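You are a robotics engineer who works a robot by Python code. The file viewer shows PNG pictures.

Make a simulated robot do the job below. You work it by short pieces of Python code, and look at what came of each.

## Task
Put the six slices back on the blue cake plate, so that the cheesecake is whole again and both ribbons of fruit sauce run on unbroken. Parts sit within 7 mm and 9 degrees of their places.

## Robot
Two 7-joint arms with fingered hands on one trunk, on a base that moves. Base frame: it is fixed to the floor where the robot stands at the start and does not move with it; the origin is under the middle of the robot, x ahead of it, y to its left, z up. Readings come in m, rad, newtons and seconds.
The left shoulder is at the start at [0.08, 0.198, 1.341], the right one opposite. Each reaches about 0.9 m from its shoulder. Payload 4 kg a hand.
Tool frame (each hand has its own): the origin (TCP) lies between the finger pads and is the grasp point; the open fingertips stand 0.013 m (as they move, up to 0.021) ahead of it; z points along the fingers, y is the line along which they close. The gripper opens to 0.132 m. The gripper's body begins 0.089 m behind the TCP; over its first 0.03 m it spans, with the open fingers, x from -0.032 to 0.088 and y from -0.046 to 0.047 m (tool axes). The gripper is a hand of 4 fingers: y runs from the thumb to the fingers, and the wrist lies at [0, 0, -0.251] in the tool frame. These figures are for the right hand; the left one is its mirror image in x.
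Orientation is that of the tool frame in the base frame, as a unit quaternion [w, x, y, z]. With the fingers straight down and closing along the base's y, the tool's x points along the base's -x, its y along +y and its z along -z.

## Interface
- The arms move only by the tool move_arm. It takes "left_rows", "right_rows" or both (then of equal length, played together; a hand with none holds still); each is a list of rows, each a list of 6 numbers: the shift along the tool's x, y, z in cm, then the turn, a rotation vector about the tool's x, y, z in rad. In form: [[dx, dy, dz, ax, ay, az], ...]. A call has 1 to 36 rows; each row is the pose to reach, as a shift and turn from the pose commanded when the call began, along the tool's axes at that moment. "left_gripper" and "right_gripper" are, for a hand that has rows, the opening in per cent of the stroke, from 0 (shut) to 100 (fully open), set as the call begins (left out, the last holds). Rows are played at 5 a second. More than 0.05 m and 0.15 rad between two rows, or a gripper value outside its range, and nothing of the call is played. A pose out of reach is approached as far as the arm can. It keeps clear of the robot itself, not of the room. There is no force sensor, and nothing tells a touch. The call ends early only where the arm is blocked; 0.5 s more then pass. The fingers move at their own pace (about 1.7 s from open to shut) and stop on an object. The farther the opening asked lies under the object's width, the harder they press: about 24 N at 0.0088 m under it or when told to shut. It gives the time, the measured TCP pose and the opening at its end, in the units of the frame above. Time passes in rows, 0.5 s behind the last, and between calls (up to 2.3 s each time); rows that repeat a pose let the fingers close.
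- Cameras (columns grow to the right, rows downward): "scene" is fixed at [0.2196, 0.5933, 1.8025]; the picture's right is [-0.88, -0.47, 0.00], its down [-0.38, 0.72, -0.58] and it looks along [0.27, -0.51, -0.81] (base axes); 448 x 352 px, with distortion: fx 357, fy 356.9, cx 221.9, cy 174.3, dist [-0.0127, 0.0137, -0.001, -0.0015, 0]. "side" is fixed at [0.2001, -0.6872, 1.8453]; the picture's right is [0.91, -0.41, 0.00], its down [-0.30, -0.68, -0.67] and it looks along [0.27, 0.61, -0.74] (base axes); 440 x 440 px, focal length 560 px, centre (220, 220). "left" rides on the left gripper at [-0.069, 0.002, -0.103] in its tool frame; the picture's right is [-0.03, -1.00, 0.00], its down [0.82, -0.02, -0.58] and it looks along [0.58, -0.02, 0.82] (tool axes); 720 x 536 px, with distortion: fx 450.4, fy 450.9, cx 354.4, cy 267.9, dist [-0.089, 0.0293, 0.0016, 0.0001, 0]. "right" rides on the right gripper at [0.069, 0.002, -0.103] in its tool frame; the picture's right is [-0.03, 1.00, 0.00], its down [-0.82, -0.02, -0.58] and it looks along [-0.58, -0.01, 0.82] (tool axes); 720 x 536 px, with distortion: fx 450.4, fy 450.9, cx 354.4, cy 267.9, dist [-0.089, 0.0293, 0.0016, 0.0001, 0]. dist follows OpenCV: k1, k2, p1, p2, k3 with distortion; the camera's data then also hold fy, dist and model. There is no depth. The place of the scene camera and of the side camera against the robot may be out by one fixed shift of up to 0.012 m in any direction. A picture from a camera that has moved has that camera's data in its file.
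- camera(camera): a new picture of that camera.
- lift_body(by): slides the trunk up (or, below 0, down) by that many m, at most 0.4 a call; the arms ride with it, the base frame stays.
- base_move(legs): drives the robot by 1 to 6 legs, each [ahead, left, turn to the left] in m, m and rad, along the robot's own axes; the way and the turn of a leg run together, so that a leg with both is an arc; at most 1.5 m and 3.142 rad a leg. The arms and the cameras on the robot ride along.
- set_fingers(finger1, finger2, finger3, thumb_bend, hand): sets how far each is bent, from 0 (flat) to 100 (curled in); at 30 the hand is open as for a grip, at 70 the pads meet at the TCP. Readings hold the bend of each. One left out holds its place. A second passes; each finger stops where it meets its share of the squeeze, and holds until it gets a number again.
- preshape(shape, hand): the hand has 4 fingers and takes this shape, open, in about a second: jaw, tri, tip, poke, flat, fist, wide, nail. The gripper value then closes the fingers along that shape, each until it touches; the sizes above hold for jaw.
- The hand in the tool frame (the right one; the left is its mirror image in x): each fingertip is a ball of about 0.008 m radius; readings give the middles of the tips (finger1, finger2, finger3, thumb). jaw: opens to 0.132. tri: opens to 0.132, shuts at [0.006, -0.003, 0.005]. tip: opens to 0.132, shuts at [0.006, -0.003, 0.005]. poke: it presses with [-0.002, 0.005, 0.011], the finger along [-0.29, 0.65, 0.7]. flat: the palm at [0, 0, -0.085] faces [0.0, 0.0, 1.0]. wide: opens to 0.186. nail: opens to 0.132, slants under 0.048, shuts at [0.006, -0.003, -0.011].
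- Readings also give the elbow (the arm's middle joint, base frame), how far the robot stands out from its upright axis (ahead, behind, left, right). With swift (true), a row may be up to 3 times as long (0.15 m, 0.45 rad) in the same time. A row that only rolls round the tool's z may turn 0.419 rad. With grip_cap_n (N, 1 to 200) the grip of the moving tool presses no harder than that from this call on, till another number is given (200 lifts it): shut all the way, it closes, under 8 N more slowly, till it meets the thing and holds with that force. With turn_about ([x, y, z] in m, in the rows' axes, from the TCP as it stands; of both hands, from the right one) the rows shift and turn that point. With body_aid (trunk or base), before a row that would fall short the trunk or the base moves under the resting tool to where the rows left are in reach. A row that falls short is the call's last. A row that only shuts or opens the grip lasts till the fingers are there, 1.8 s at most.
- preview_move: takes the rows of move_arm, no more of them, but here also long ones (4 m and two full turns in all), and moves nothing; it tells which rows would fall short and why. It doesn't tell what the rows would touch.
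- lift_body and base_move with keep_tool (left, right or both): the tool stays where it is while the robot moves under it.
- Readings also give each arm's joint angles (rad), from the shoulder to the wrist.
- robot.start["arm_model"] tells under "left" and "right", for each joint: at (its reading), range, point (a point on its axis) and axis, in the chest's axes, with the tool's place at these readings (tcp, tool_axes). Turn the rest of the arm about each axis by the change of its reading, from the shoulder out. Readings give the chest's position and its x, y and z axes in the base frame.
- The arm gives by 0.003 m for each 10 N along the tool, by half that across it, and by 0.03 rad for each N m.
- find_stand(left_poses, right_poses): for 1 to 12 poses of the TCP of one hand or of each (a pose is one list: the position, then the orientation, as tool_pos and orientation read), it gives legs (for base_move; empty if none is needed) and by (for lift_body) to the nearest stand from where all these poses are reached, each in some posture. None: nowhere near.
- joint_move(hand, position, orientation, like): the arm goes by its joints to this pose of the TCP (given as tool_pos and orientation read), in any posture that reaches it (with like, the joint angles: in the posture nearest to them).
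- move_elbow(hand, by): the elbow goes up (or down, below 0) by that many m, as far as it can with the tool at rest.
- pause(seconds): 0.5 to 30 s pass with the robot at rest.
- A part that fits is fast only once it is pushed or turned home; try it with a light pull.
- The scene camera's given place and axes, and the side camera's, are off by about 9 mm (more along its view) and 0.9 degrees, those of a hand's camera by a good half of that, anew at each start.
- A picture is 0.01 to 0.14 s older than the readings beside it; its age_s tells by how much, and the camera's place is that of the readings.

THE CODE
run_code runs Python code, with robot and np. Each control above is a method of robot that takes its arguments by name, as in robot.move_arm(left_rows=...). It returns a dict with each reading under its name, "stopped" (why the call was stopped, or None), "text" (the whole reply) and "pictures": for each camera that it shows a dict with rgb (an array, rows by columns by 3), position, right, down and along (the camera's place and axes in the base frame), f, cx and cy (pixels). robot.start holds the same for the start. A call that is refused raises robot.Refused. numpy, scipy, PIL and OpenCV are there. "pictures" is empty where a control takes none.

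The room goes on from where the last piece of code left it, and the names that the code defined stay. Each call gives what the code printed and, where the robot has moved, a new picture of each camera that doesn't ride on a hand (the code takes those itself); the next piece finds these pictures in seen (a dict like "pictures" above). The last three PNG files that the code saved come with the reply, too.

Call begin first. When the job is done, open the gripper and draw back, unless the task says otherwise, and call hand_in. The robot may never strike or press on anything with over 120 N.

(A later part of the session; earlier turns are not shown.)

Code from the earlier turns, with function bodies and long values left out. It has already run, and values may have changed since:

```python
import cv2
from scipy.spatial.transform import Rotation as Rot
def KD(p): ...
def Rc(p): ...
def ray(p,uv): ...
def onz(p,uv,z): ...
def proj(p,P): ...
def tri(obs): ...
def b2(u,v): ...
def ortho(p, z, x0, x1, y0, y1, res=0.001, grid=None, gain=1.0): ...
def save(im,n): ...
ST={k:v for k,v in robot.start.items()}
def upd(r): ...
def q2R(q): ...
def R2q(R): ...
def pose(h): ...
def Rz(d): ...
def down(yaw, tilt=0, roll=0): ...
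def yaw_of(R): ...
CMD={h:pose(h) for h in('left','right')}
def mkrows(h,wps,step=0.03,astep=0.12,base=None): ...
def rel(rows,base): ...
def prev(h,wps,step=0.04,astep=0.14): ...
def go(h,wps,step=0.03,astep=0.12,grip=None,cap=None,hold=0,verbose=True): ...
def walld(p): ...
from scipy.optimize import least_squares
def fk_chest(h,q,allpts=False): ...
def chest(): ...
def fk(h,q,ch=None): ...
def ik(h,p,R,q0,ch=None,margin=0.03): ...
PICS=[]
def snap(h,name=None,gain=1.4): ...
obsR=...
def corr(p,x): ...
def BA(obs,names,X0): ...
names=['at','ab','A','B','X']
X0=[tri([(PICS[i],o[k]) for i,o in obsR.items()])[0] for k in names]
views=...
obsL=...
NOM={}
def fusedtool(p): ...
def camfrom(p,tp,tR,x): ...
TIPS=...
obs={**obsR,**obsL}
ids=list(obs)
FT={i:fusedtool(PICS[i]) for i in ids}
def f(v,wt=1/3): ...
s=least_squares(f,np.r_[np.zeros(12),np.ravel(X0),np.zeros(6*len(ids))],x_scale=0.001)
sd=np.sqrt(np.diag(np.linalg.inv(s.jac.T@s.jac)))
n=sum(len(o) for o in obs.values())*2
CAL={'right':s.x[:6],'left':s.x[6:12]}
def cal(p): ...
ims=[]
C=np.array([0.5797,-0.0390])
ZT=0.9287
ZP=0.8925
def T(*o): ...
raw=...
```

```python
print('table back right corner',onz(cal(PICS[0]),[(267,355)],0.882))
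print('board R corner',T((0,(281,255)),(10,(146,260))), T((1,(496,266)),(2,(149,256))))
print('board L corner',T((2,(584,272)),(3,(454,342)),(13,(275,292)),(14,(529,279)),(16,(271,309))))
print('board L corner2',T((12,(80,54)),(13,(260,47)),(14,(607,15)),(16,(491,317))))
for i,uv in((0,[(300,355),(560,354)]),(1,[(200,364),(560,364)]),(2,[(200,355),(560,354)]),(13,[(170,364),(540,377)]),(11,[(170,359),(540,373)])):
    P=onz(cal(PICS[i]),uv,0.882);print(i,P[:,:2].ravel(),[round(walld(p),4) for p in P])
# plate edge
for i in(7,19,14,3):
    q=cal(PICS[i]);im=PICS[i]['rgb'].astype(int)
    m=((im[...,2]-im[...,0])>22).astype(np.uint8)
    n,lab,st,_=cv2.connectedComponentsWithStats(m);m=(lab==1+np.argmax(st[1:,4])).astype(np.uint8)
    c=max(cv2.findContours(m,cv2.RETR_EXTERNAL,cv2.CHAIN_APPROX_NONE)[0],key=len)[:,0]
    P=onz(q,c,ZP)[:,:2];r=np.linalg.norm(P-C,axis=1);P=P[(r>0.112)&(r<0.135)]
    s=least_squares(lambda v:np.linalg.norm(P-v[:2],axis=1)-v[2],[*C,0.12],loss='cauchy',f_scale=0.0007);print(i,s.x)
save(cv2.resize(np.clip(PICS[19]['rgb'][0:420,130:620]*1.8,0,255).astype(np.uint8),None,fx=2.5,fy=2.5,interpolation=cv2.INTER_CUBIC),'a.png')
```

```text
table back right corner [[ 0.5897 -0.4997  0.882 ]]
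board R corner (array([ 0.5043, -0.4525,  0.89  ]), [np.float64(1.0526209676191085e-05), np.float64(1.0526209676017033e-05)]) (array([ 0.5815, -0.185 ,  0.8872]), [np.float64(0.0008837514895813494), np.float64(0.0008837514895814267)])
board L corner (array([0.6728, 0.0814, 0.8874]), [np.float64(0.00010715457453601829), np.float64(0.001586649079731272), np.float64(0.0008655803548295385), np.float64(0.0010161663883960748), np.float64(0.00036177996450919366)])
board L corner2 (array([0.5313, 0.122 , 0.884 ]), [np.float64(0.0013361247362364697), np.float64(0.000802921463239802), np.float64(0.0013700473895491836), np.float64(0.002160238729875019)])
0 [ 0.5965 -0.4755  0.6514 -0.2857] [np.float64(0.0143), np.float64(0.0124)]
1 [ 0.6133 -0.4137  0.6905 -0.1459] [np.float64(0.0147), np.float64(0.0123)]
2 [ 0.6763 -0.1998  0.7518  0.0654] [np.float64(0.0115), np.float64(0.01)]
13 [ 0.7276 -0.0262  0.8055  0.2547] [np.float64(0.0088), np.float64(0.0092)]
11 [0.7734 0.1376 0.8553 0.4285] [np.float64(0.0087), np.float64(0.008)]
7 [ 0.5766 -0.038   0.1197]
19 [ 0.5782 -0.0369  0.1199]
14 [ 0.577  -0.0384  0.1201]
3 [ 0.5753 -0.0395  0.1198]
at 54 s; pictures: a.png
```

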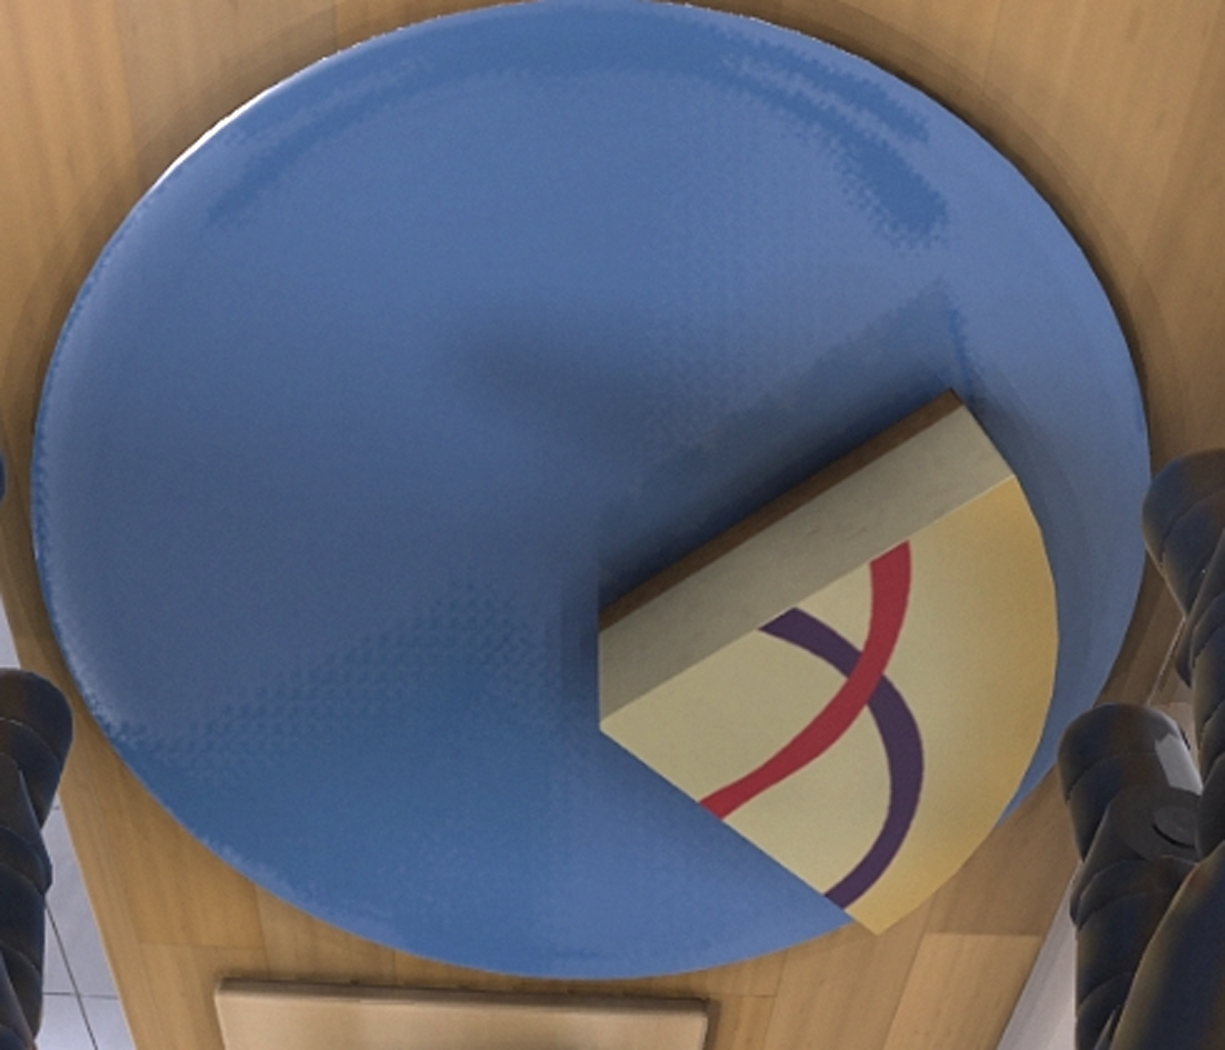

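```python
def grip(h,g,cap=None,hold=0):
    kw={h+'_rows':[[0]*6]*(1+hold),h+'_gripper':g}
    if cap: kw['grip_cap_n']=cap
    r=upd(robot.move_arm(**kw));return r
def tips(h): return np.array(ST[h+'_fingertips'])*1000
def fingerview(p,x,res=0.00025):
    q=camfrom(p,np.zeros(3),np.eye(3),CAL[p['hand']])
    ys=np.arange(-0.08,0.08,res);zs=np.arange(-0.06,0.025,res)
    Z,Y=np.meshgrid(zs,ys,indexing='ij');uv=proj(q,np.c_[np.full(Y.size,x),Y.ravel(),Z.ravel()]).astype(np.float32)
    im=cv2.remap(np.clip(p['rgb']*2.0,0,255).astype(np.uint8),uv[:,0].reshape(Y.shape),uv[:,1].reshape(Y.shape),cv2.INTER_LINEAR)
    for g in np.arange(-0.08,0.08,0.01): c=int(round((g+0.08)/res));cv2.line(im,(c,0),(c,im.shape[0]),(0,255,255) if abs(g)>1e-6 else (255,0,0),1)
    for g in np.arange(-0.06,0.025,0.01): c=int(round((g+0.06)/res));cv2.line(im,(0,c),(im.shape[1],c),(0,255,255) if abs(g)>1e-6 else (255,0,0),1)
    return im
ims=[]
for sh in('jaw','tri'):
    r=upd(robot.preshape(shape=sh,hand='right'))
    for g in(70,50,30,10):
        grip('right',g);print(sh,g,ST['right_finger_gap'],ST['right_bend'],tips('right').round(1).tolist())
        if g!=10: ims.append(fingerview(snap('right'),0.018))
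save(np.hstack([np.vstack(ims[:3]),np.vstack(ims[3:])]),'a.png')
r=upd(robot.preshape(shape='jaw',hand='right'))
```

```text
jaw 70 0.0877 [42.0, 42.0, 42.0, 43.0] [[18.3, 54.0, 4.5], [-18.0, 54.2, 5.4], [-17.8, -54.1, 5.2], [18.2, -54.2, 4.4]]
jaw 50 0.0657 [50.0, 50.0, 50.0, 50.0] [[18.4, 41.0, 4.3], [-19.4, 40.5, 4.4], [-18.2, -40.9, 5.1], [17.2, -40.6, 4.7]]
jaw 30 0.0394 [58.0, 58.0, 58.0, 58.0] [[17.9, 27.4, 5.5], [-18.2, 27.1, 4.6], [-18.3, -27.5, 5.2], [19.2, -28.2, 5.0]]
jaw 10 0.0121 [68.0, 68.0, 68.0, 66.0] [[17.8, 11.5, 5.7], [-18.5, 12.1, 5.1], [-17.8, -11.6, 4.6], [17.9, -12.5, 5.1]]
tri 70 0.0912 [43.0, 43.0, 43.0, 43.0] [[18.2, 52.6, 6.0], [-18.0, 52.5, 5.1], [-19.0, -52.6, 5.3], [17.8, -54.0, 5.6]]
tri 50 0.0631 [51.0, 51.0, 51.0, 51.0] [[18.5, 39.3, 5.1], [-18.2, 38.5, 4.8], [-18.3, -38.6, 5.0], [18.1, -39.9, 4.6]]
tri 30 0.0384 [59.0, 59.0, 59.0, 58.0] [[17.8, 27.5, 5.2], [-17.6, 27.4, 5.3], [-17.5, -27.3, 4.5], [18.2, -27.3, 5.0]]
tri 10 0.0129 [70.0, 70.0, 70.0, 66.0] [[18.1, 8.7, 2.9], [-18.0, 8.6, 4.3], [-17.3, -9.6, 2.9], [18.6, -11.4, 2.5]]
at 68 s; pictures: scene, side, a.png
```

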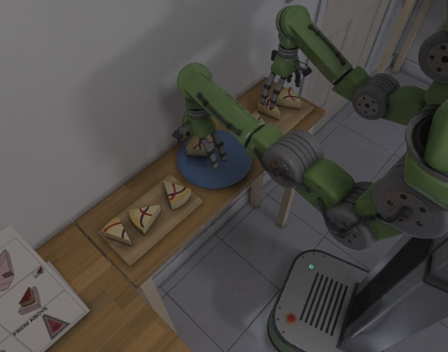

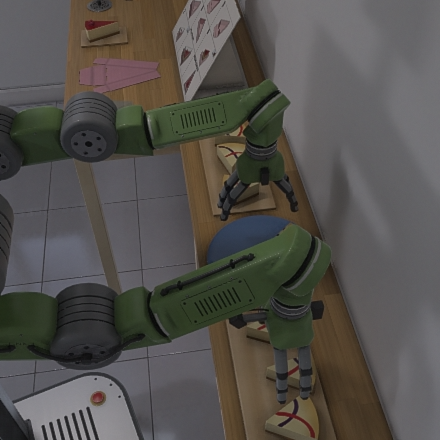

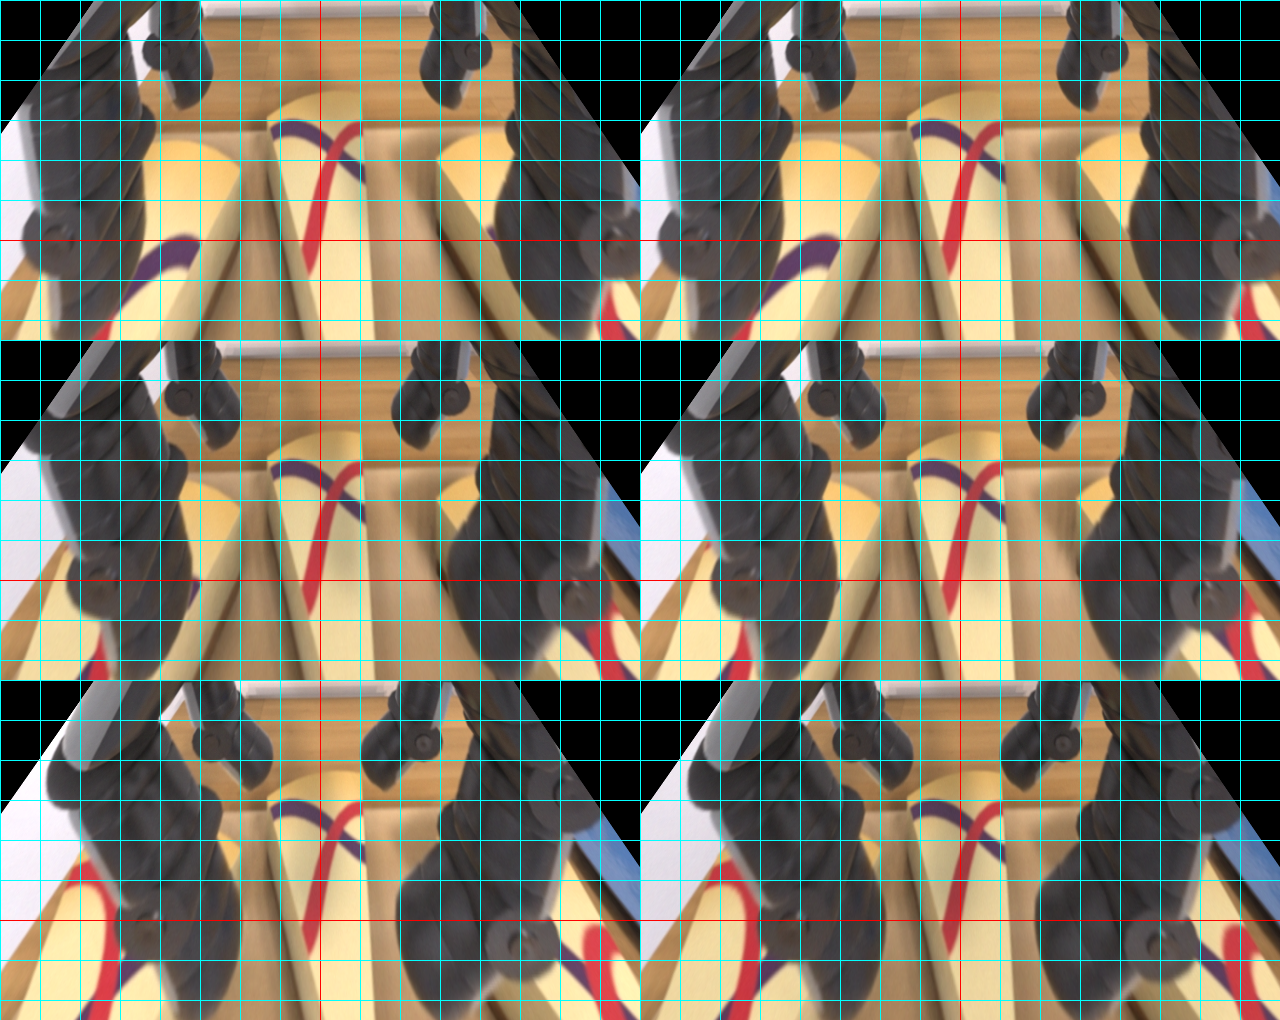

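```python
from scipy.ndimage import map_coordinates,gaussian_filter
def uvec(a): a=np.radians(a);return np.array([np.cos(a),np.sin(a)])
def R2d(a): a=np.radians(a);return np.array([[np.cos(a),-np.sin(a)],[np.sin(a),np.cos(a)]])
def outline(ps,th,R=0.088,n=24):
    an=np.linspace(-th/2,th/2,n)
    L=np.r_[[[0,0]],np.array([uvec(a)*R for a in an])]
    return L@R2d(ps[2]).T+np.array(ps[:2])
TH={'P':80.5,'L3':37.6,'R3':54.8,'R1':44.4,'L2':52.2,'R2':40.4,'L1':50.1}
POSE={'P':[0.5797,-0.039,-15.9],'R3':[0.4066,-0.3735,-15.9],'R2':[0.452,-0.290,-24.2],'R1':[0.4586,-0.1975,-20.4],'L3':[0.6300,0.3428,-12.4],'L2':[0.621,0.2126,64.6],'L1':[0.6570,0.1360,162.0]}
def edgefit(q,ps,th,z,fitth=False,R=0.088,rng=0.004):
    im=gaussian_filter(q['rgb'].astype(float),(0.8,0.8,0))
    v=np.array([*ps,th,R],float)
    def samples(v):
        t=np.linspace(0.008,v[4]-0.004,30);P=[];N=[]
        for s in(-1,1):
            d=uvec(v[2]+s*v[3]/2);P+=list(v[:2]+t[:,None]*d);N+=[uvec(v[2]+s*(v[3]/2+90))]*len(t)
        for a in np.linspace(-v[3]/2+3,v[3]/2-3,24): P.append(v[:2]+v[4]*uvec(v[2]+a));N.append(uvec(v[2]+a))
        return np.array(P),np.array(N)
    for it,rg in enumerate((rng,rng*0.6,0.0015)):
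        P,N=samples(v);o=np.arange(-rg,rg+1e-9,0.0001)
        S=P[:,None]+o[None,:,None]*N[:,None]
        uv=proj(q,np.c_[S.reshape(-1,2),np.full(S.size//2,z)])
        val=np.stack([map_coordinates(im[...,c],[uv[:,1],uv[:,0]],order=1,mode='nearest') for c in range(3)],-1).reshape(len(P),len(o),3)
        g=np.linalg.norm(np.gradient(val,axis=1),axis=2);g=gaussian_filter(g,(0,2))
        ok=(val.sum(2).min(1)>110)
        j=g.argmax(1);ok&=(j>0)&(j<len(o)-1);E=P+o[j][:,None]*N
        def f(w):
            vv=np.r_[w,v[3:]] if not fitth else w
            P2,N2=samples(vv);return (((E-P2)*N2).sum(1)*1000)[ok]
        s=least_squares(f,v if fitth else v[:3],loss='cauchy',f_scale=0.3,x_scale=[.001,.001,1,1,.001][:5 if fitth else 3])
        v[:len(s.x)]=s.x
    return v,np.median(np.abs(s.fun)),ok.sum()
def oview(q,z,c,half=0.07,res=0.0003,polys=[],gain=1.6,grid=None):
    x0,x1,y0,y1=c[0]-half,c[0]+half,c[1]-half,c[1]+half
    im=ortho(q,z,x0,x1,y0,y1,res,gain=gain,grid=grid)
    for pl,col in polys:
        pts=np.c_[(y1-pl[:,1])/res,(x1-pl[:,0])/res];cv2.polylines(im,[(pts*8).round().astype(np.int32)],True,col,1,cv2.LINE_AA,3)
    return im
REF={'P':8,'R3':0,'R2':10,'R1':1,'L3':11,'L2':12,'L1':13};ZB=0.928
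ims=[];FIT={}
for k,i in REF.items():
    q=cal(PICS[i]);z=ZT if k=='P' else ZB
    v,m,n=edgefit(q,POSE[k],TH[k],z,True);print(k,v,m,n);FIT[k]=v
    ims.append(oview(q,z,v[:2]+0.045*uvec(v[2]),half=0.06,polys=[(outline(v[:3],v[3],v[4]),(0,255,0))])[:400,:400])
print(sum(v[3] for v in FIT.values()))
ims.append(ims[0]*0)
save(np.vstack([np.hstack(ims[:4]),np.hstack(ims[4:])]),'a.png')
```

```text
P [  0.5775  -0.0384 -15.7823  80.2714   0.088 ] 0.05346162472926999 75
R3 [  0.4013  -0.373  -15.8211  55.7499   0.093 ] 0.09748701176592622 82
R2 [  0.4516  -0.2879 -25.4079  40.9694   0.0886] 0.0076572112664318945 83
R1 [  0.4554  -0.1976 -19.9332  44.2085   0.0895] 0.08156395621462471 74
L3 [  0.6289   0.3425 -12.2106  38.1323   0.0883] 0.09297723660933915 81
L2 [ 0.6193  0.2105 64.3747 51.0503  0.089 ] 0.09819482308994895 84
L1 [  0.6581   0.1352 161.9518  49.9994   0.0884] 0.018306976214180308 84
360.38130747962583
at 68 s; pictures: a.png
```

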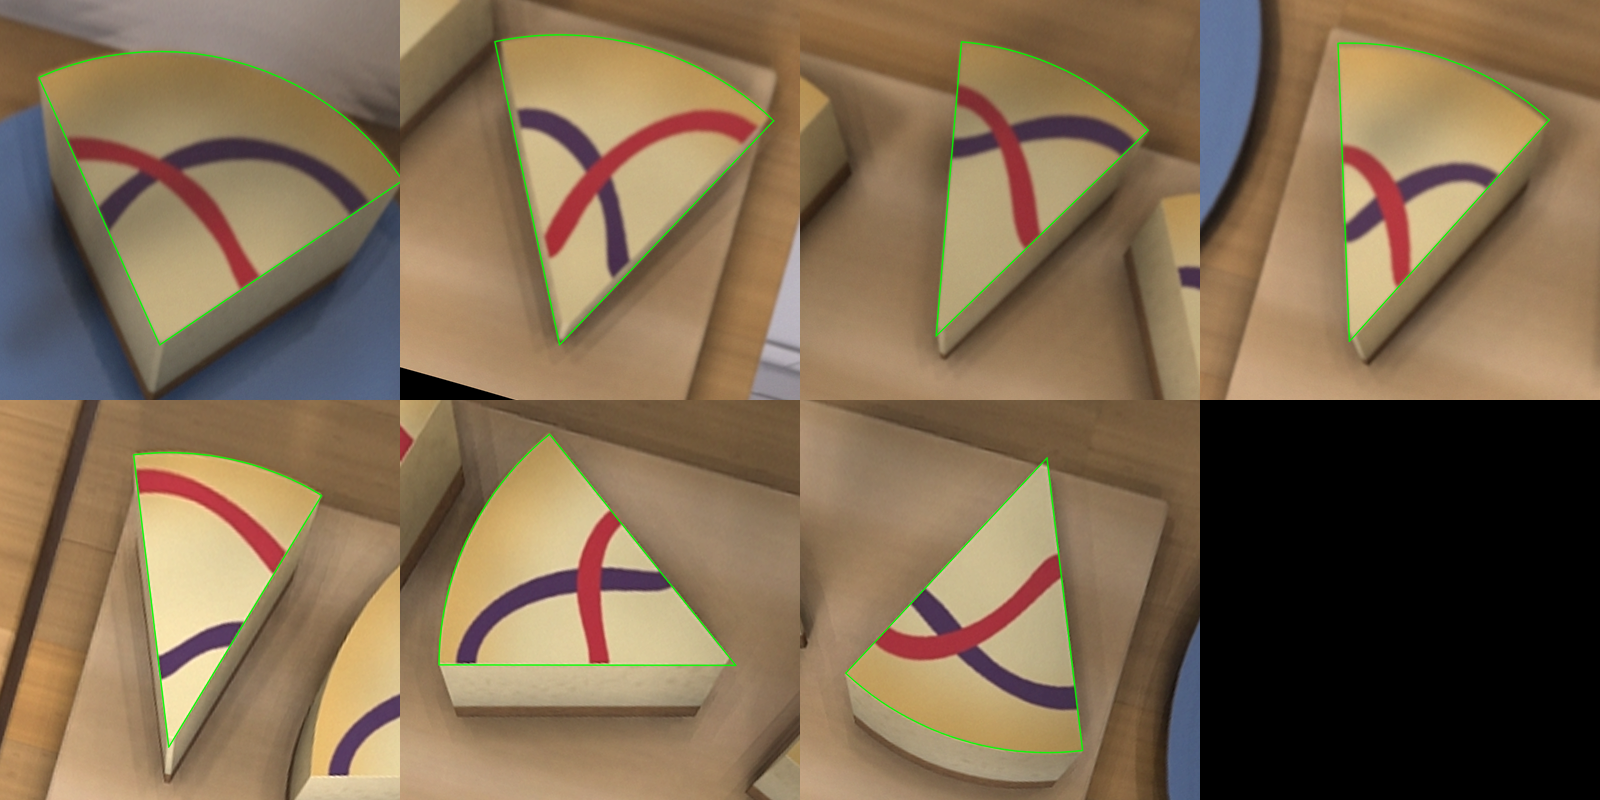

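```python
TH={'P':80.3,'L3':38.1,'R3':55.4,'R1':44.2,'L2':51.1,'R2':40.9,'L1':50.0}
FIT['R3']=np.array([0.4060,-0.3741,-15.8,55.4,0.0883])
FIT['R1']=np.array([0.4563,-0.1979,-19.9,44.2,0.0883]);FIT['L2']=np.array([0.6195,0.2109,64.4,51.1,0.0885])
ORDER=['P','L3','R3','R1','L2','R2','L1']
C=np.array([0.5772,-0.0384]);a=-15.8-TH['P']/2;BIS={}
for k in ORDER: BIS[k]=a+TH[k]/2;a+=TH[k]
print(BIS)
def feat(rgb):
    f=rgb.astype(float)+4;r,g,b=f[...,0],f[...,1],f[...,2]
    red=np.clip((np.log(r/g)-0.45)/0.45,0,1)
    pur=np.clip((np.log(b/g)-0.0)/0.3,0,1)*np.clip((np.log(r/g)+0.05)/0.15,0,1)*(1-red)
    return np.stack([red,pur],-1)
def samp(img,uv):
    return np.stack([map_coordinates(img[...,c],[uv[:,1],uv[:,0]],order=1,mode='constant') for c in range(img.shape[2])],-1)
def l2w(L,ps,z): return np.c_[L@R2d(ps[2]).T+np.array(ps[:2]),np.full(len(L),z)]
TPL={}
g=np.stack(np.meshgrid(np.arange(0,0.09,0.0006),np.arange(-0.06,0.06,0.0006),indexing='ij'),-1).reshape(-1,2)
for k,i in REF.items():
    h=np.radians(TH[k]/2);ins=(g[:,0]*np.sin(h)-abs(g[:,1])*np.cos(h)>0.0012)&(np.linalg.norm(g,axis=1)<0.087)
    L=g[ins];q=cal(PICS[i]);uv=proj(q,l2w(L,FIT[k],ZT if k=='P' else ZB))
    TPL[k]=dict(L=L,uv=uv,i=i,rgb=samp(q['rgb'].astype(float),uv),F={s:samp(gaussian_filter(feat(q['rgb']),(s,s,0)),uv) for s in(1.5,4,8)})
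    POSE[k]=list(FIT[k][:3])
im=np.zeros((800,800,3),np.uint8);im2=im.copy()
for k in ORDER:
    P=l2w(TPL[k]['L'],[0,0,BIS[k]],0);ij=(400-P[:,:2]/0.00025).astype(int)
    for a in(-1,0,1):
        for b in(-1,0,1):
            im[ij[:,0]+a,ij[:,1]+b]=np.clip(TPL[k]['rgb']*1.5,0,255);im2[ij[:,0]+a,ij[:,1]+b,::2]=TPL[k]['F'][1.5]*255
    c=400-0.095*uvec(BIS[k])/0.00025;cv2.putText(im,k,(int(c[1])-15,int(c[0])+5),0,0.7,(255,255,255),2)
save(np.hstack([im,im2]),'a.png')
def track(q,k,ps0,z,fitz=False,search=0.0,mask=None):
    F0=feat(q['rgb']);L=TPL[k]['L'][::2];v=np.array([*ps0[:3],z],float)
    cen=np.array([0.055,0])
    def tops(w):
        ap=w[:2]-R2d(w[2])@cen;return [ap[0],ap[1],w[2]]
    w=np.r_[v[:2]+R2d(v[2])@cen,v[2],z]
    for s in(8,4,1.5):
        F=gaussian_filter(F0,(s,s,0));T=TPL[k]['F'][s][::2]
        if s==8 and search:
            best=None
            for dx in np.arange(-search,search+1e-6,0.004):
              for dy in np.arange(-search,search+1e-6,0.004):
                for da in(-10,0,10):
                    ww=w+[dx,dy,da,0];e=((samp(F,proj(q,l2w(L[::8],tops(ww),z)))-T[::8])**2).sum()
                    if best is None or e<best[0]: best=(e,ww)
            w=best[1]
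        uv=proj(q,l2w(L,tops(w),w[3]));col=samp(q['rgb'].astype(float),uv)
        ok=(uv[:,0]>3)&(uv[:,0]<716)&(uv[:,1]>3)&(uv[:,1]<532)
        if mask is not None: ok&=samp(mask[...,None].astype(float),uv)[:,0]<0.1
        fz=fitz and s==1.5
        def f(u):
            uu=np.r_[u,w[3]] if not fz else u
            return (samp(F,proj(q,l2w(L[ok],tops(uu),uu[3])))-T[ok]).ravel()
        n=4 if fz else 3;sc=np.array([.001,.001,1,.001])[:n];w0=w[:n].copy()
        r=least_squares(lambda d:f(w0+(d-10)*sc),np.full(n,10.),diff_step=1e-2,loss='soft_l1',f_scale=0.2,max_nfev=30)
        w[:n]=w0+(r.x-10)*sc
    return np.array(tops(w)),w[3],np.sqrt(np.mean(r.fun**2)),ok.mean()
for i in(2,3,5,6,7,14,15,17,18,19): print(i,track(cal(PICS[i]),'P',POSE['P'],ZT))
```

```text
{'P': -15.800000000000004, 'L3': 43.39999999999999, 'R3': 90.14999999999999, 'R1': 139.95, 'L2': 187.60000000000002, 'R2': 233.6, 'L1': 279.05}
2 (array([  0.579 ,  -0.039 , -15.8138]), np.float64(0.9287), np.float64(0.017111652229345953), np.float64(1.0))
3 (array([  0.5775,  -0.0395, -15.662 ]), np.float64(0.9287), np.float64(0.030383057405796884), np.float64(1.0))
5 (array([  0.5789,  -0.0396, -15.878 ]), np.float64(0.9287), np.float64(0.030299072779019033), np.float64(1.0))
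6 (array([  0.5784,  -0.038 , -15.8894]), np.float64(0.9287), np.float64(0.041166842200595986), np.float64(1.0))
7 (array([  0.5779,  -0.0397, -15.861 ]), np.float64(0.9287), np.float64(0.035740370161685804), np.float64(1.0))
14 (array([  0.579 ,  -0.0391, -15.944 ]), np.float64(0.9287), np.float64(0.053491363235765726), np.float64(1.0))
15 (array([  0.5786,  -0.0395, -15.9769]), np.float64(0.9287), np.float64(0.062181839957054084), np.float64(1.0))
17 (array([  0.5792,  -0.0386, -15.9357]), np.float64(0.9287), np.float64(0.06144306806783473), np.float64(1.0))
18 (array([  0.5789,  -0.0386, -15.8679]), np.float64(0.9287), np.float64(0.054585059758758325), np.float64(1.0))
19 (array([  0.5792,  -0.0378, -15.7638]), np.float64(0.9287), np.float64(0.06454938491682495), np.float64(1.0))
at 68 s; pictures: a.png
```

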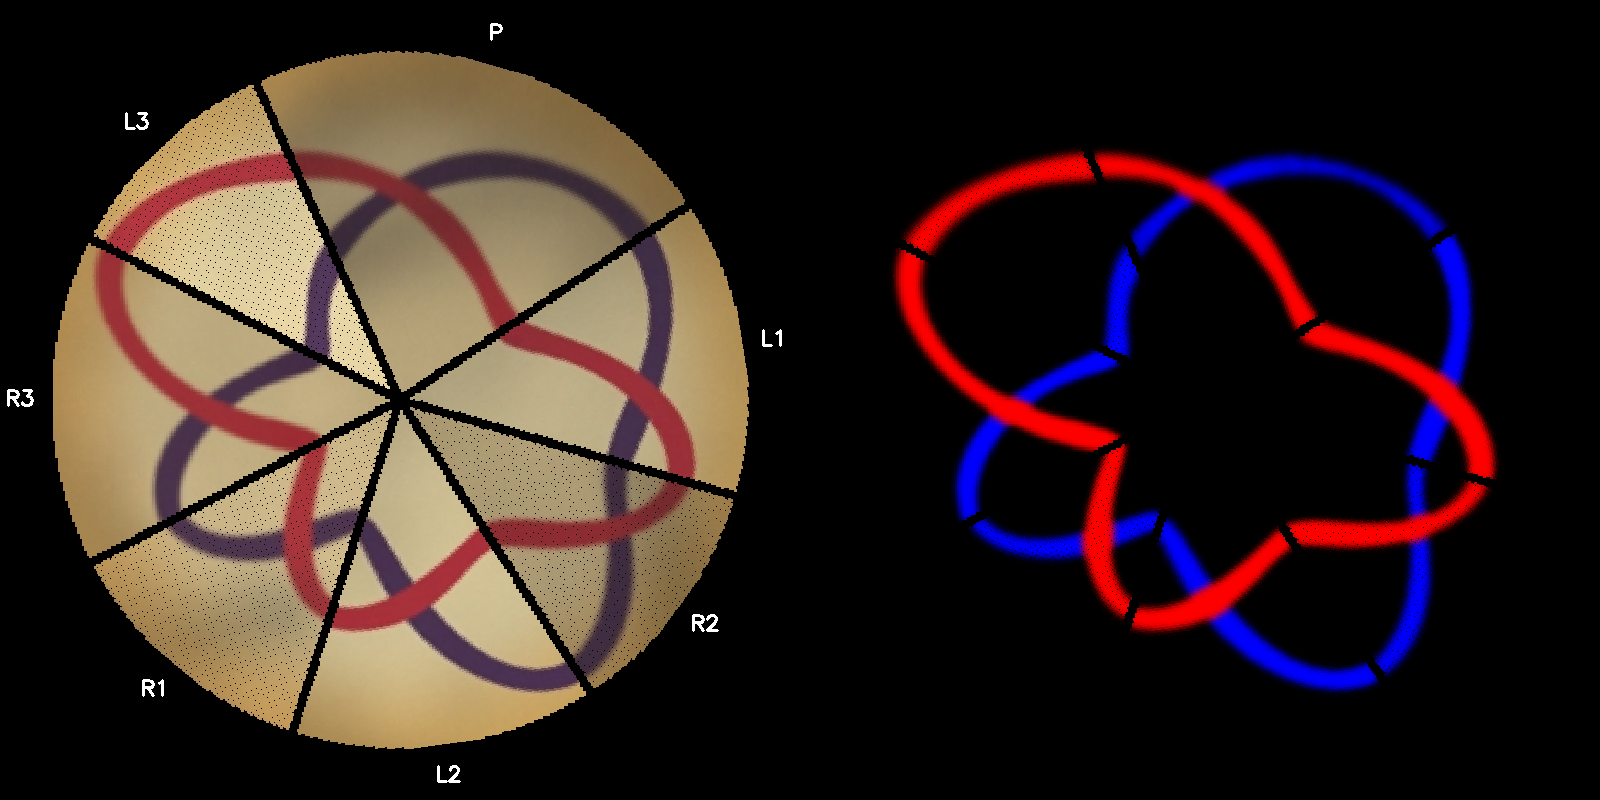

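```python
C=np.array([0.5771,-0.0385]);POSE['P']=[0.5786,-0.0389,-15.85]
TGT={k:np.array([*(C+0.0015*uvec(BIS[k])),BIS[k]]) for k in ORDER}
def gripB(k):
    a=np.radians(TH[k]/2);sa=(0.018*np.cos(a)-0.008)/np.sin(a);sr=np.sqrt(0.0963**2-0.018**2)
    return (sa+sr)/2,(sr-sa)/2
def pct(halfy): return float(np.clip((2*halfy-0.016)/0.132*100,0,100))
def wrap(a): return (a+180)%360-180
def drawhand(h,tp,tR,tipsy=None):
    t=np.array(ST[h+'_fingertips']) if tipsy is None else tipsy
    W=t@tR.T+tp;cir=np.array([uvec(a) for a in range(0,360,15)])*0.008
    return [(w[:2]+cir,(0,255,255)) for w in W]
def look(h,ks,name='a.png',c=None,half=0.1,z=None,search=0.0,update=True,extra=[]):
    upd(robot.pause(seconds=0.5));p=snap(h);q=cal(p);polys=[];out={}
    for k in ks:
        zz=z or ZT
        ps,_,e,fr=track(q,k,POSE[k],zz,search=search)
        d=ps-TGT[k];d[2]=wrap(d[2]);dc=l2w(np.array([[0.056,0]]),ps,0)-l2w(np.array([[0.056,0]]),TGT[k],0)
        print(k,ps,'res %.3f seen %.2f'%(e,fr),'| to target: apex',(d[:2]*1000).round(1),'mid',(dc[0,:2]*1000).round(1),'deg %.1f'%d[2]);out[k]=ps
        if update: POSE[k]=list(ps)
        polys.append((outline(ps,TH[k]),(0,255,0)))
    tp,tR=fusedtool(p)
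    if c is None: c=tp[:2]
    o=oview(q,z or ZT,c,half=half,res=2*half/536,polys=polys+drawhand(h,tp,tR)+extra)[:536,:536]
    im=np.clip(p['rgb']*1.4,0,255).astype(np.uint8)
    if name: save(np.hstack([im,o]),name)
    return out
k='L3';s_,hy=gripB(k);G=np.array(POSE[k][:2])+s_*uvec(POSE[k][2]);yaw=POSE[k][2]+90;print(G,hy,yaw,walld(G))
print(prev('left',[([0.62,0.2,0.99],down(yaw)),([*G,0.98],down(yaw)),([*G,0.919],down(yaw))]))
```

```text
[0.6886 0.3296] 0.0334925724552899 77.78942863095645 0.14190955613257422
every row is in reach
left fingertips at the last pose, as now bent (base frame): [[0.62, 0.364, 0.915], [0.612, 0.328, 0.915], [0.757, 0.297, 0.915], [0.764, 0.332, 0.915]]
at 68 s; pictures: scene, side
```

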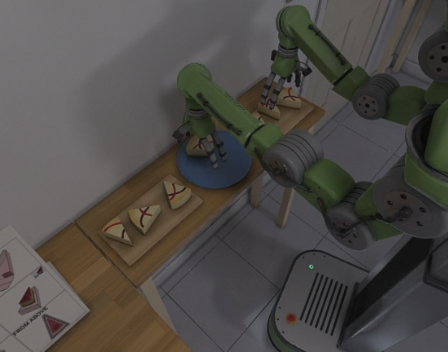

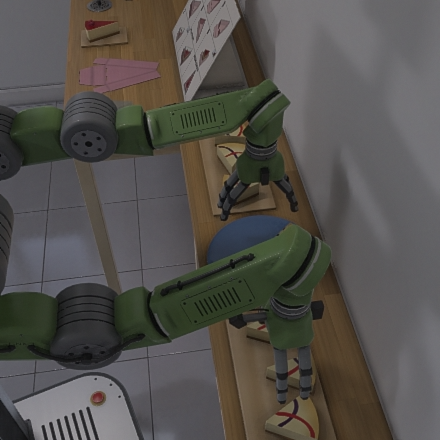

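```python
CMD['left']=(CMD['left'][0]+[-0.00056,0.00053,0.00145],CMD['left'][1])
CMD['right']=(CMD['right'][0]+[-0.00186,0.00172,0.00121],CMD['right'][1])
go('left',[([0.62,0.2,0.99],down(yaw)),([*G,0.965],down(yaw))],grip=pct(hy+0.012))
look('left',['L3'],z=ZB);print(tips('left'),ST['chest position'])
```

```text
left at [0.6899 0.3291 0.9644] yaw 77.7 err mm [ 1.3 -0.5 -0.6] deg [-0.22  0.27 -0.13] gap 0.0741 q [0.216, 1.035, 0.312, 0.211, 2.536, 1.895, -1.04]
L3 [  0.6278   0.3413 -11.4742] res 0.034 seen 1.00 | to target: apex [ 49.6 378.8] mid [ 63.8 329.2] deg -54.9
[[-18.2  45.1   4.6]
 [ 17.8  45.8   5.1]
 [ 17.5 -44.7   5.2]
 [-18.4 -45.2   4.1]] [0.0043, 0.001, 1.3455]
at 72 s; pictures: scene, side, a.png
```

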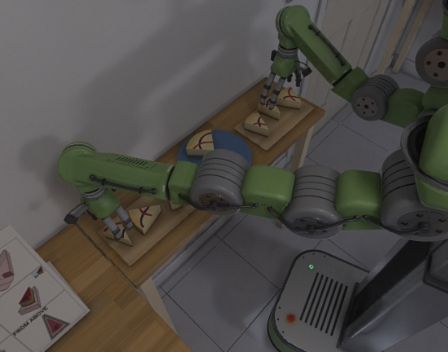

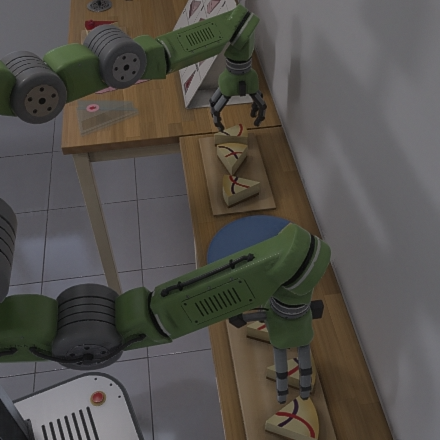

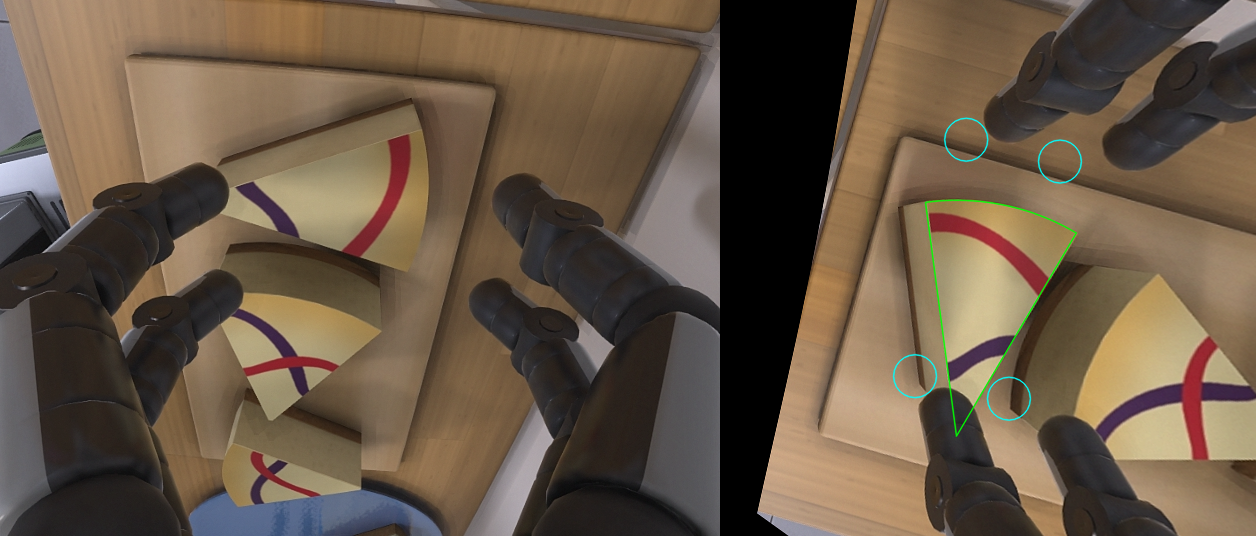

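```python
POSE['L3']=list((np.array(POSE['L3'])*2+FIT['L3'][:3])/3)
G=np.array(POSE[k][:2])+s_*uvec(POSE[k][2]);yaw=POSE[k][2]+90
go('left',[([*G,0.955],down(yaw)),([*G,0.919],down(yaw))],step=0.008)
look('left',['L3'],z=ZB,name='a.png')
r=grip('left',pct(hy-0.010),cap=5,hold=6);print(r['stopped'],ST['left_finger_gap'],ST['left_bend'],tips('left'))
look('left',['L3'],z=ZB,name='b.png');print(ST['left_finger_gap'],ST['left_bend'],tips('left'))
```

```text
left at [0.6885 0.3292 0.9187] yaw 78.2 err mm [ 0.5 -0.1 -0.3] deg [-0.07  0.09 -0.05] gap 0.0741 q [0.215, 1.11, 0.082, 0.279, 2.594, 1.77, -0.969]
L3 [  0.627    0.3418 -11.6995] res 0.043 seen 1.00 | to target: apex [ 48.8 379.3] mid [ 62.9 329.4] deg -55.1
None 0.0403 [59.0, 59.0, 59.0, 58.0] [[-18.2  26.8   5.1]
 [ 18.2  27.    4.8]
 [ 18.4 -25.4   3.8]
 [-18.9 -27.2   4.7]]
L3 [ 0.6261  0.3417 -9.3899] res 0.073 seen 1.00 | to target: apex [ 47.9 379.2] mid [ 62.5 331.6] deg -52.8
0.04 [59.0, 59.0, 59.0, 58.0] [[-18.2  26.8   5.1]
 [ 18.2  27.    4.8]
 [ 18.4 -25.4   3.8]
 [-18.9 -27.2   4.7]]
at 78 s; pictures: scene, side, a.png, b.png
```

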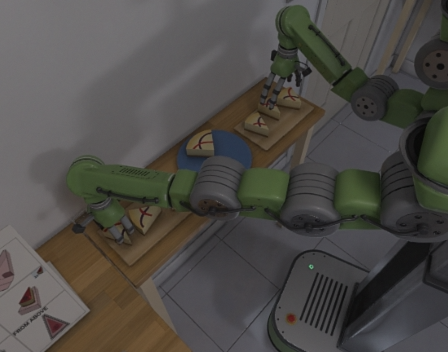

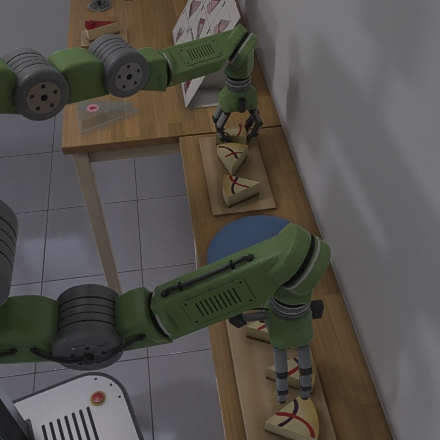

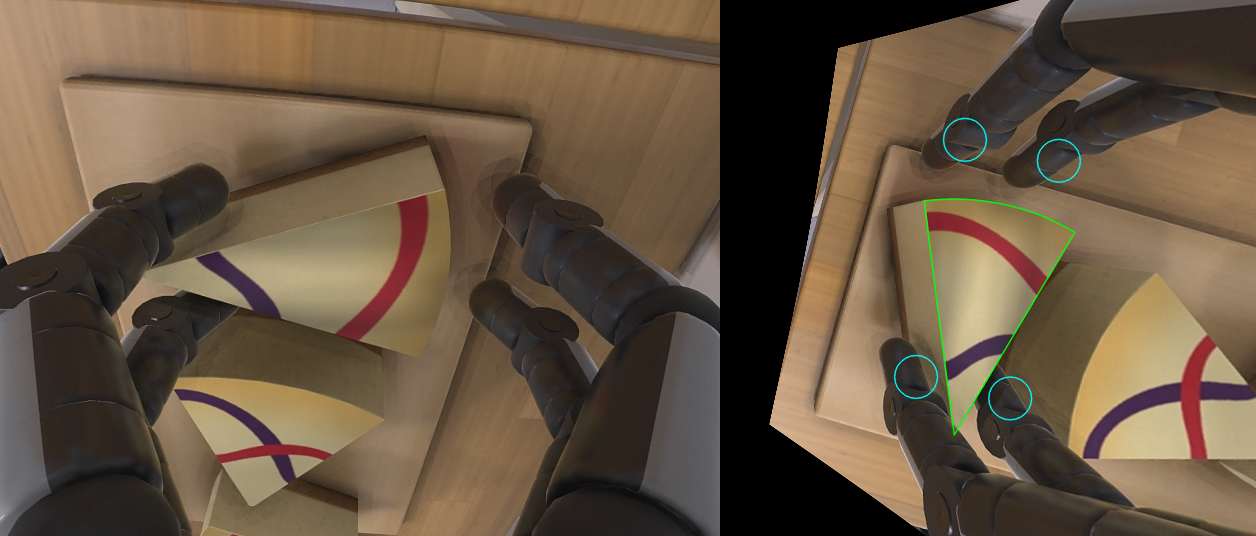

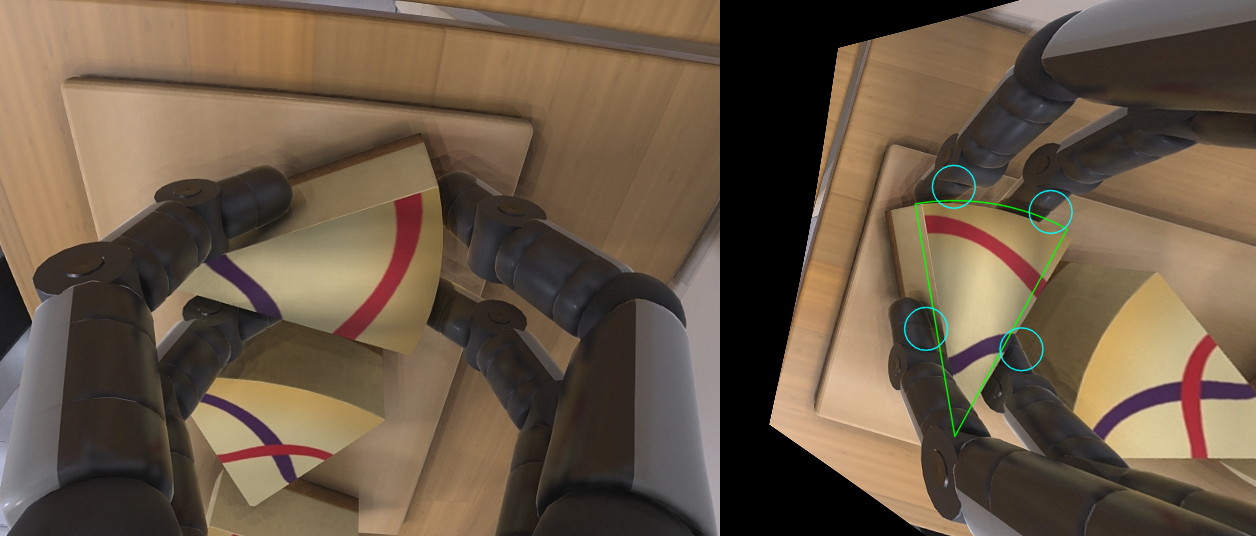

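```python
def fmask(rgb):
    f=gaussian_filter(rgb.astype(float),(1.2,1.2,0))+4;r,g,b=f[...,0],f[...,1],f[...,2]
    m=(abs(np.log(r/g))<0.2)&(np.log(b/g)>-0.16)&(np.log(b/g)<0.25)&(np.log(r/g)+np.log(b/g)<0.3)
    m=cv2.morphologyEx(m.astype(np.uint8),cv2.MORPH_OPEN,np.ones((9,9),np.uint8))
    return cv2.dilate(m,np.ones((11,11),np.uint8))
pA=PICS[-1]
go('left',[([*G,0.929],down(yaw))],step=0.004)
upd(robot.pause(seconds=0.5));pB=snap('left')
upd(robot.pause(seconds=5));pC=snap('left');print(tips('left'),ST['left_finger_gap'])
def inhand(p,k,ps0,z0,tp0,tR0,fitz=True):
    # pose of the slice as if the tool stood at tp0,tR0
    q=camfrom(p,tp0,tR0,CAL[p['hand']]);return track(q,k,ps0,z0,fitz=fitz,mask=fmask(p['rgb']))
for p in(PICS[-4],pA,pB,pC): print(inhand(p,'L3',[0.627,0.3418,-11.7],ZB,np.array([*G,0.919]),down(yaw)))
m=fmask(pC['rgb']);x=np.clip(pC['rgb']*1.4,0,255).astype(np.uint8);y=x.copy();y[m>0,1]=200
save(np.vstack([np.hstack([np.clip(pA['rgb']*1.4,0,255).astype(np.uint8),np.clip(pB['rgb']*1.4,0,255).astype(np.uint8)]),np.hstack([x,y])]),'a.png')
```

```text
left at [0.6885 0.3302 0.9293] yaw 78.2 err mm [0.5 0.9 0.3] deg [-0.07  0.09 -0.05] gap 0.0366 q [0.215, 1.04, 0.176, 0.325, 2.548, 1.866, -1.016]
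[[-17.7  25.3   5.8]
 [ 18.   24.3   4.6]
 [ 17.8 -23.9   3.9]
 [-18.2 -23.7   5.5]] 0.0342
(array([  0.626 ,   0.3428, -11.4101]), np.float64(0.9296324482376548), np.float64(0.043127962134170396), np.float64(0.9978179551122195))
(array([  0.6249,   0.341 , -10.188 ]), np.float64(0.9271709936227585), np.float64(0.047865064396091325), np.float64(0.9544887780548629))
(array([ 0.6228,  0.3288, -9.1349]), np.float64(0.9170846627970205), np.float64(0.06339781834802473), np.float64(0.934850374064838))
(array([  0.6246,   0.3455, -12.4969]), np.float64(0.9282616718575908), np.float64(0.0644363983559408), np.float64(0.9124064837905237))
at 85 s; pictures: scene, side, a.png
```

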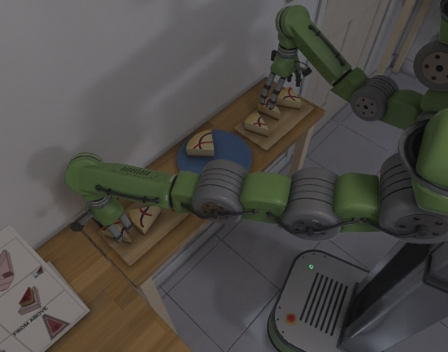

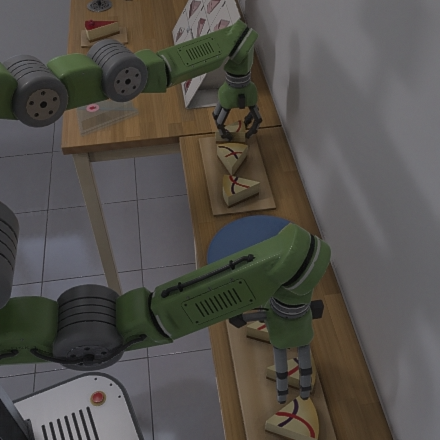

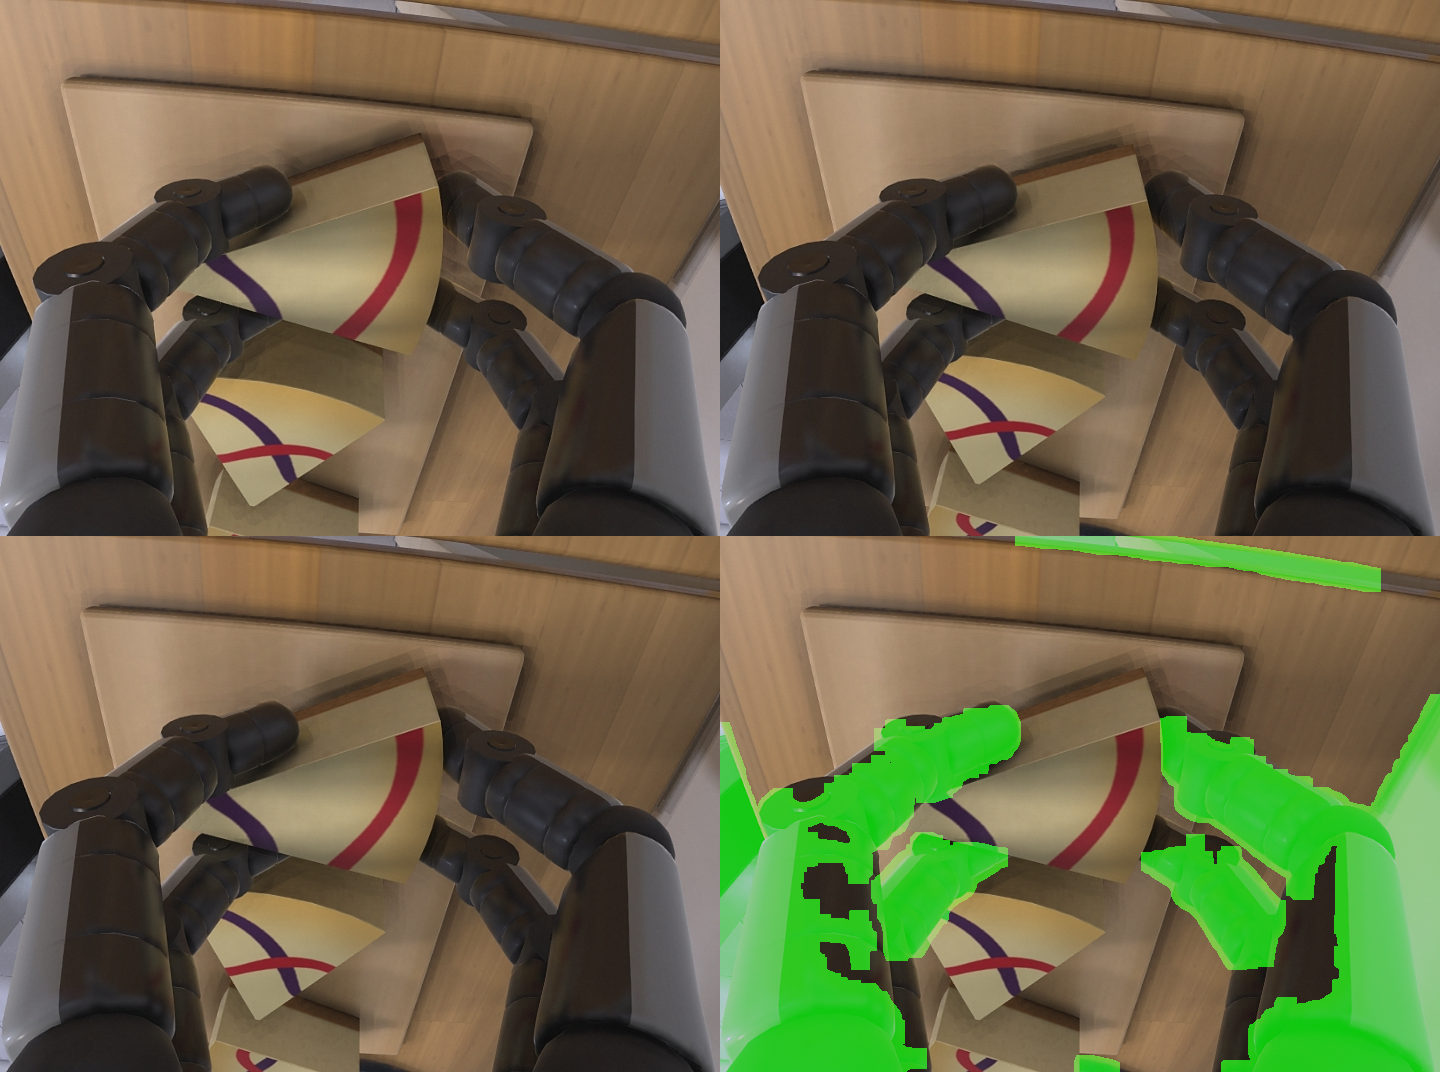

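```python
def br(p,g=1.4): return np.clip(p['rgb']*g,0,255).astype(np.uint8)
go('left',[([*G,0.934],down(yaw))],step=0.003)
pD=snap('left');print(tips('left'),ST['left_finger_gap'])
upd(robot.pause(seconds=5));pE=snap('left');print(tips('left'),ST['left_finger_gap'])
cr=lambda p:cv2.resize(br(p,1.7)[100:390,150:560],None,fx=1.7,fy=1.7,interpolation=cv2.INTER_CUBIC)
save(np.vstack([np.hstack([cr(pA),cr(pC)]),np.hstack([cr(pD),cr(pE)])]),'a.png')
s=snap('side');save(cv2.resize(br(s,1.6)[70:190,180:300],None,fx=7,fy=7,interpolation=cv2.INTER_CUBIC),'b.png')
```

```text
left at [0.6875 0.3288 0.9338] yaw 78.2 err mm [-0.5 -0.5 -0.2] deg [-0.07  0.09 -0.05] gap 0.0342 q [0.215, 1.026, 0.204, 0.326, 2.538, 1.887, -1.025]
[[-17.7  25.3   5.8]
 [ 18.   24.3   4.6]
 [ 18.  -23.    4.6]
 [-18.2 -23.7   5.5]] 0.0342
[[-17.7  25.3   5.8]
 [ 18.   24.3   4.6]
 [ 17.5 -23.3   5.7]
 [-18.2 -23.7   5.5]] 0.0341
at 90 s; pictures: scene, side, a.png, b.png
```

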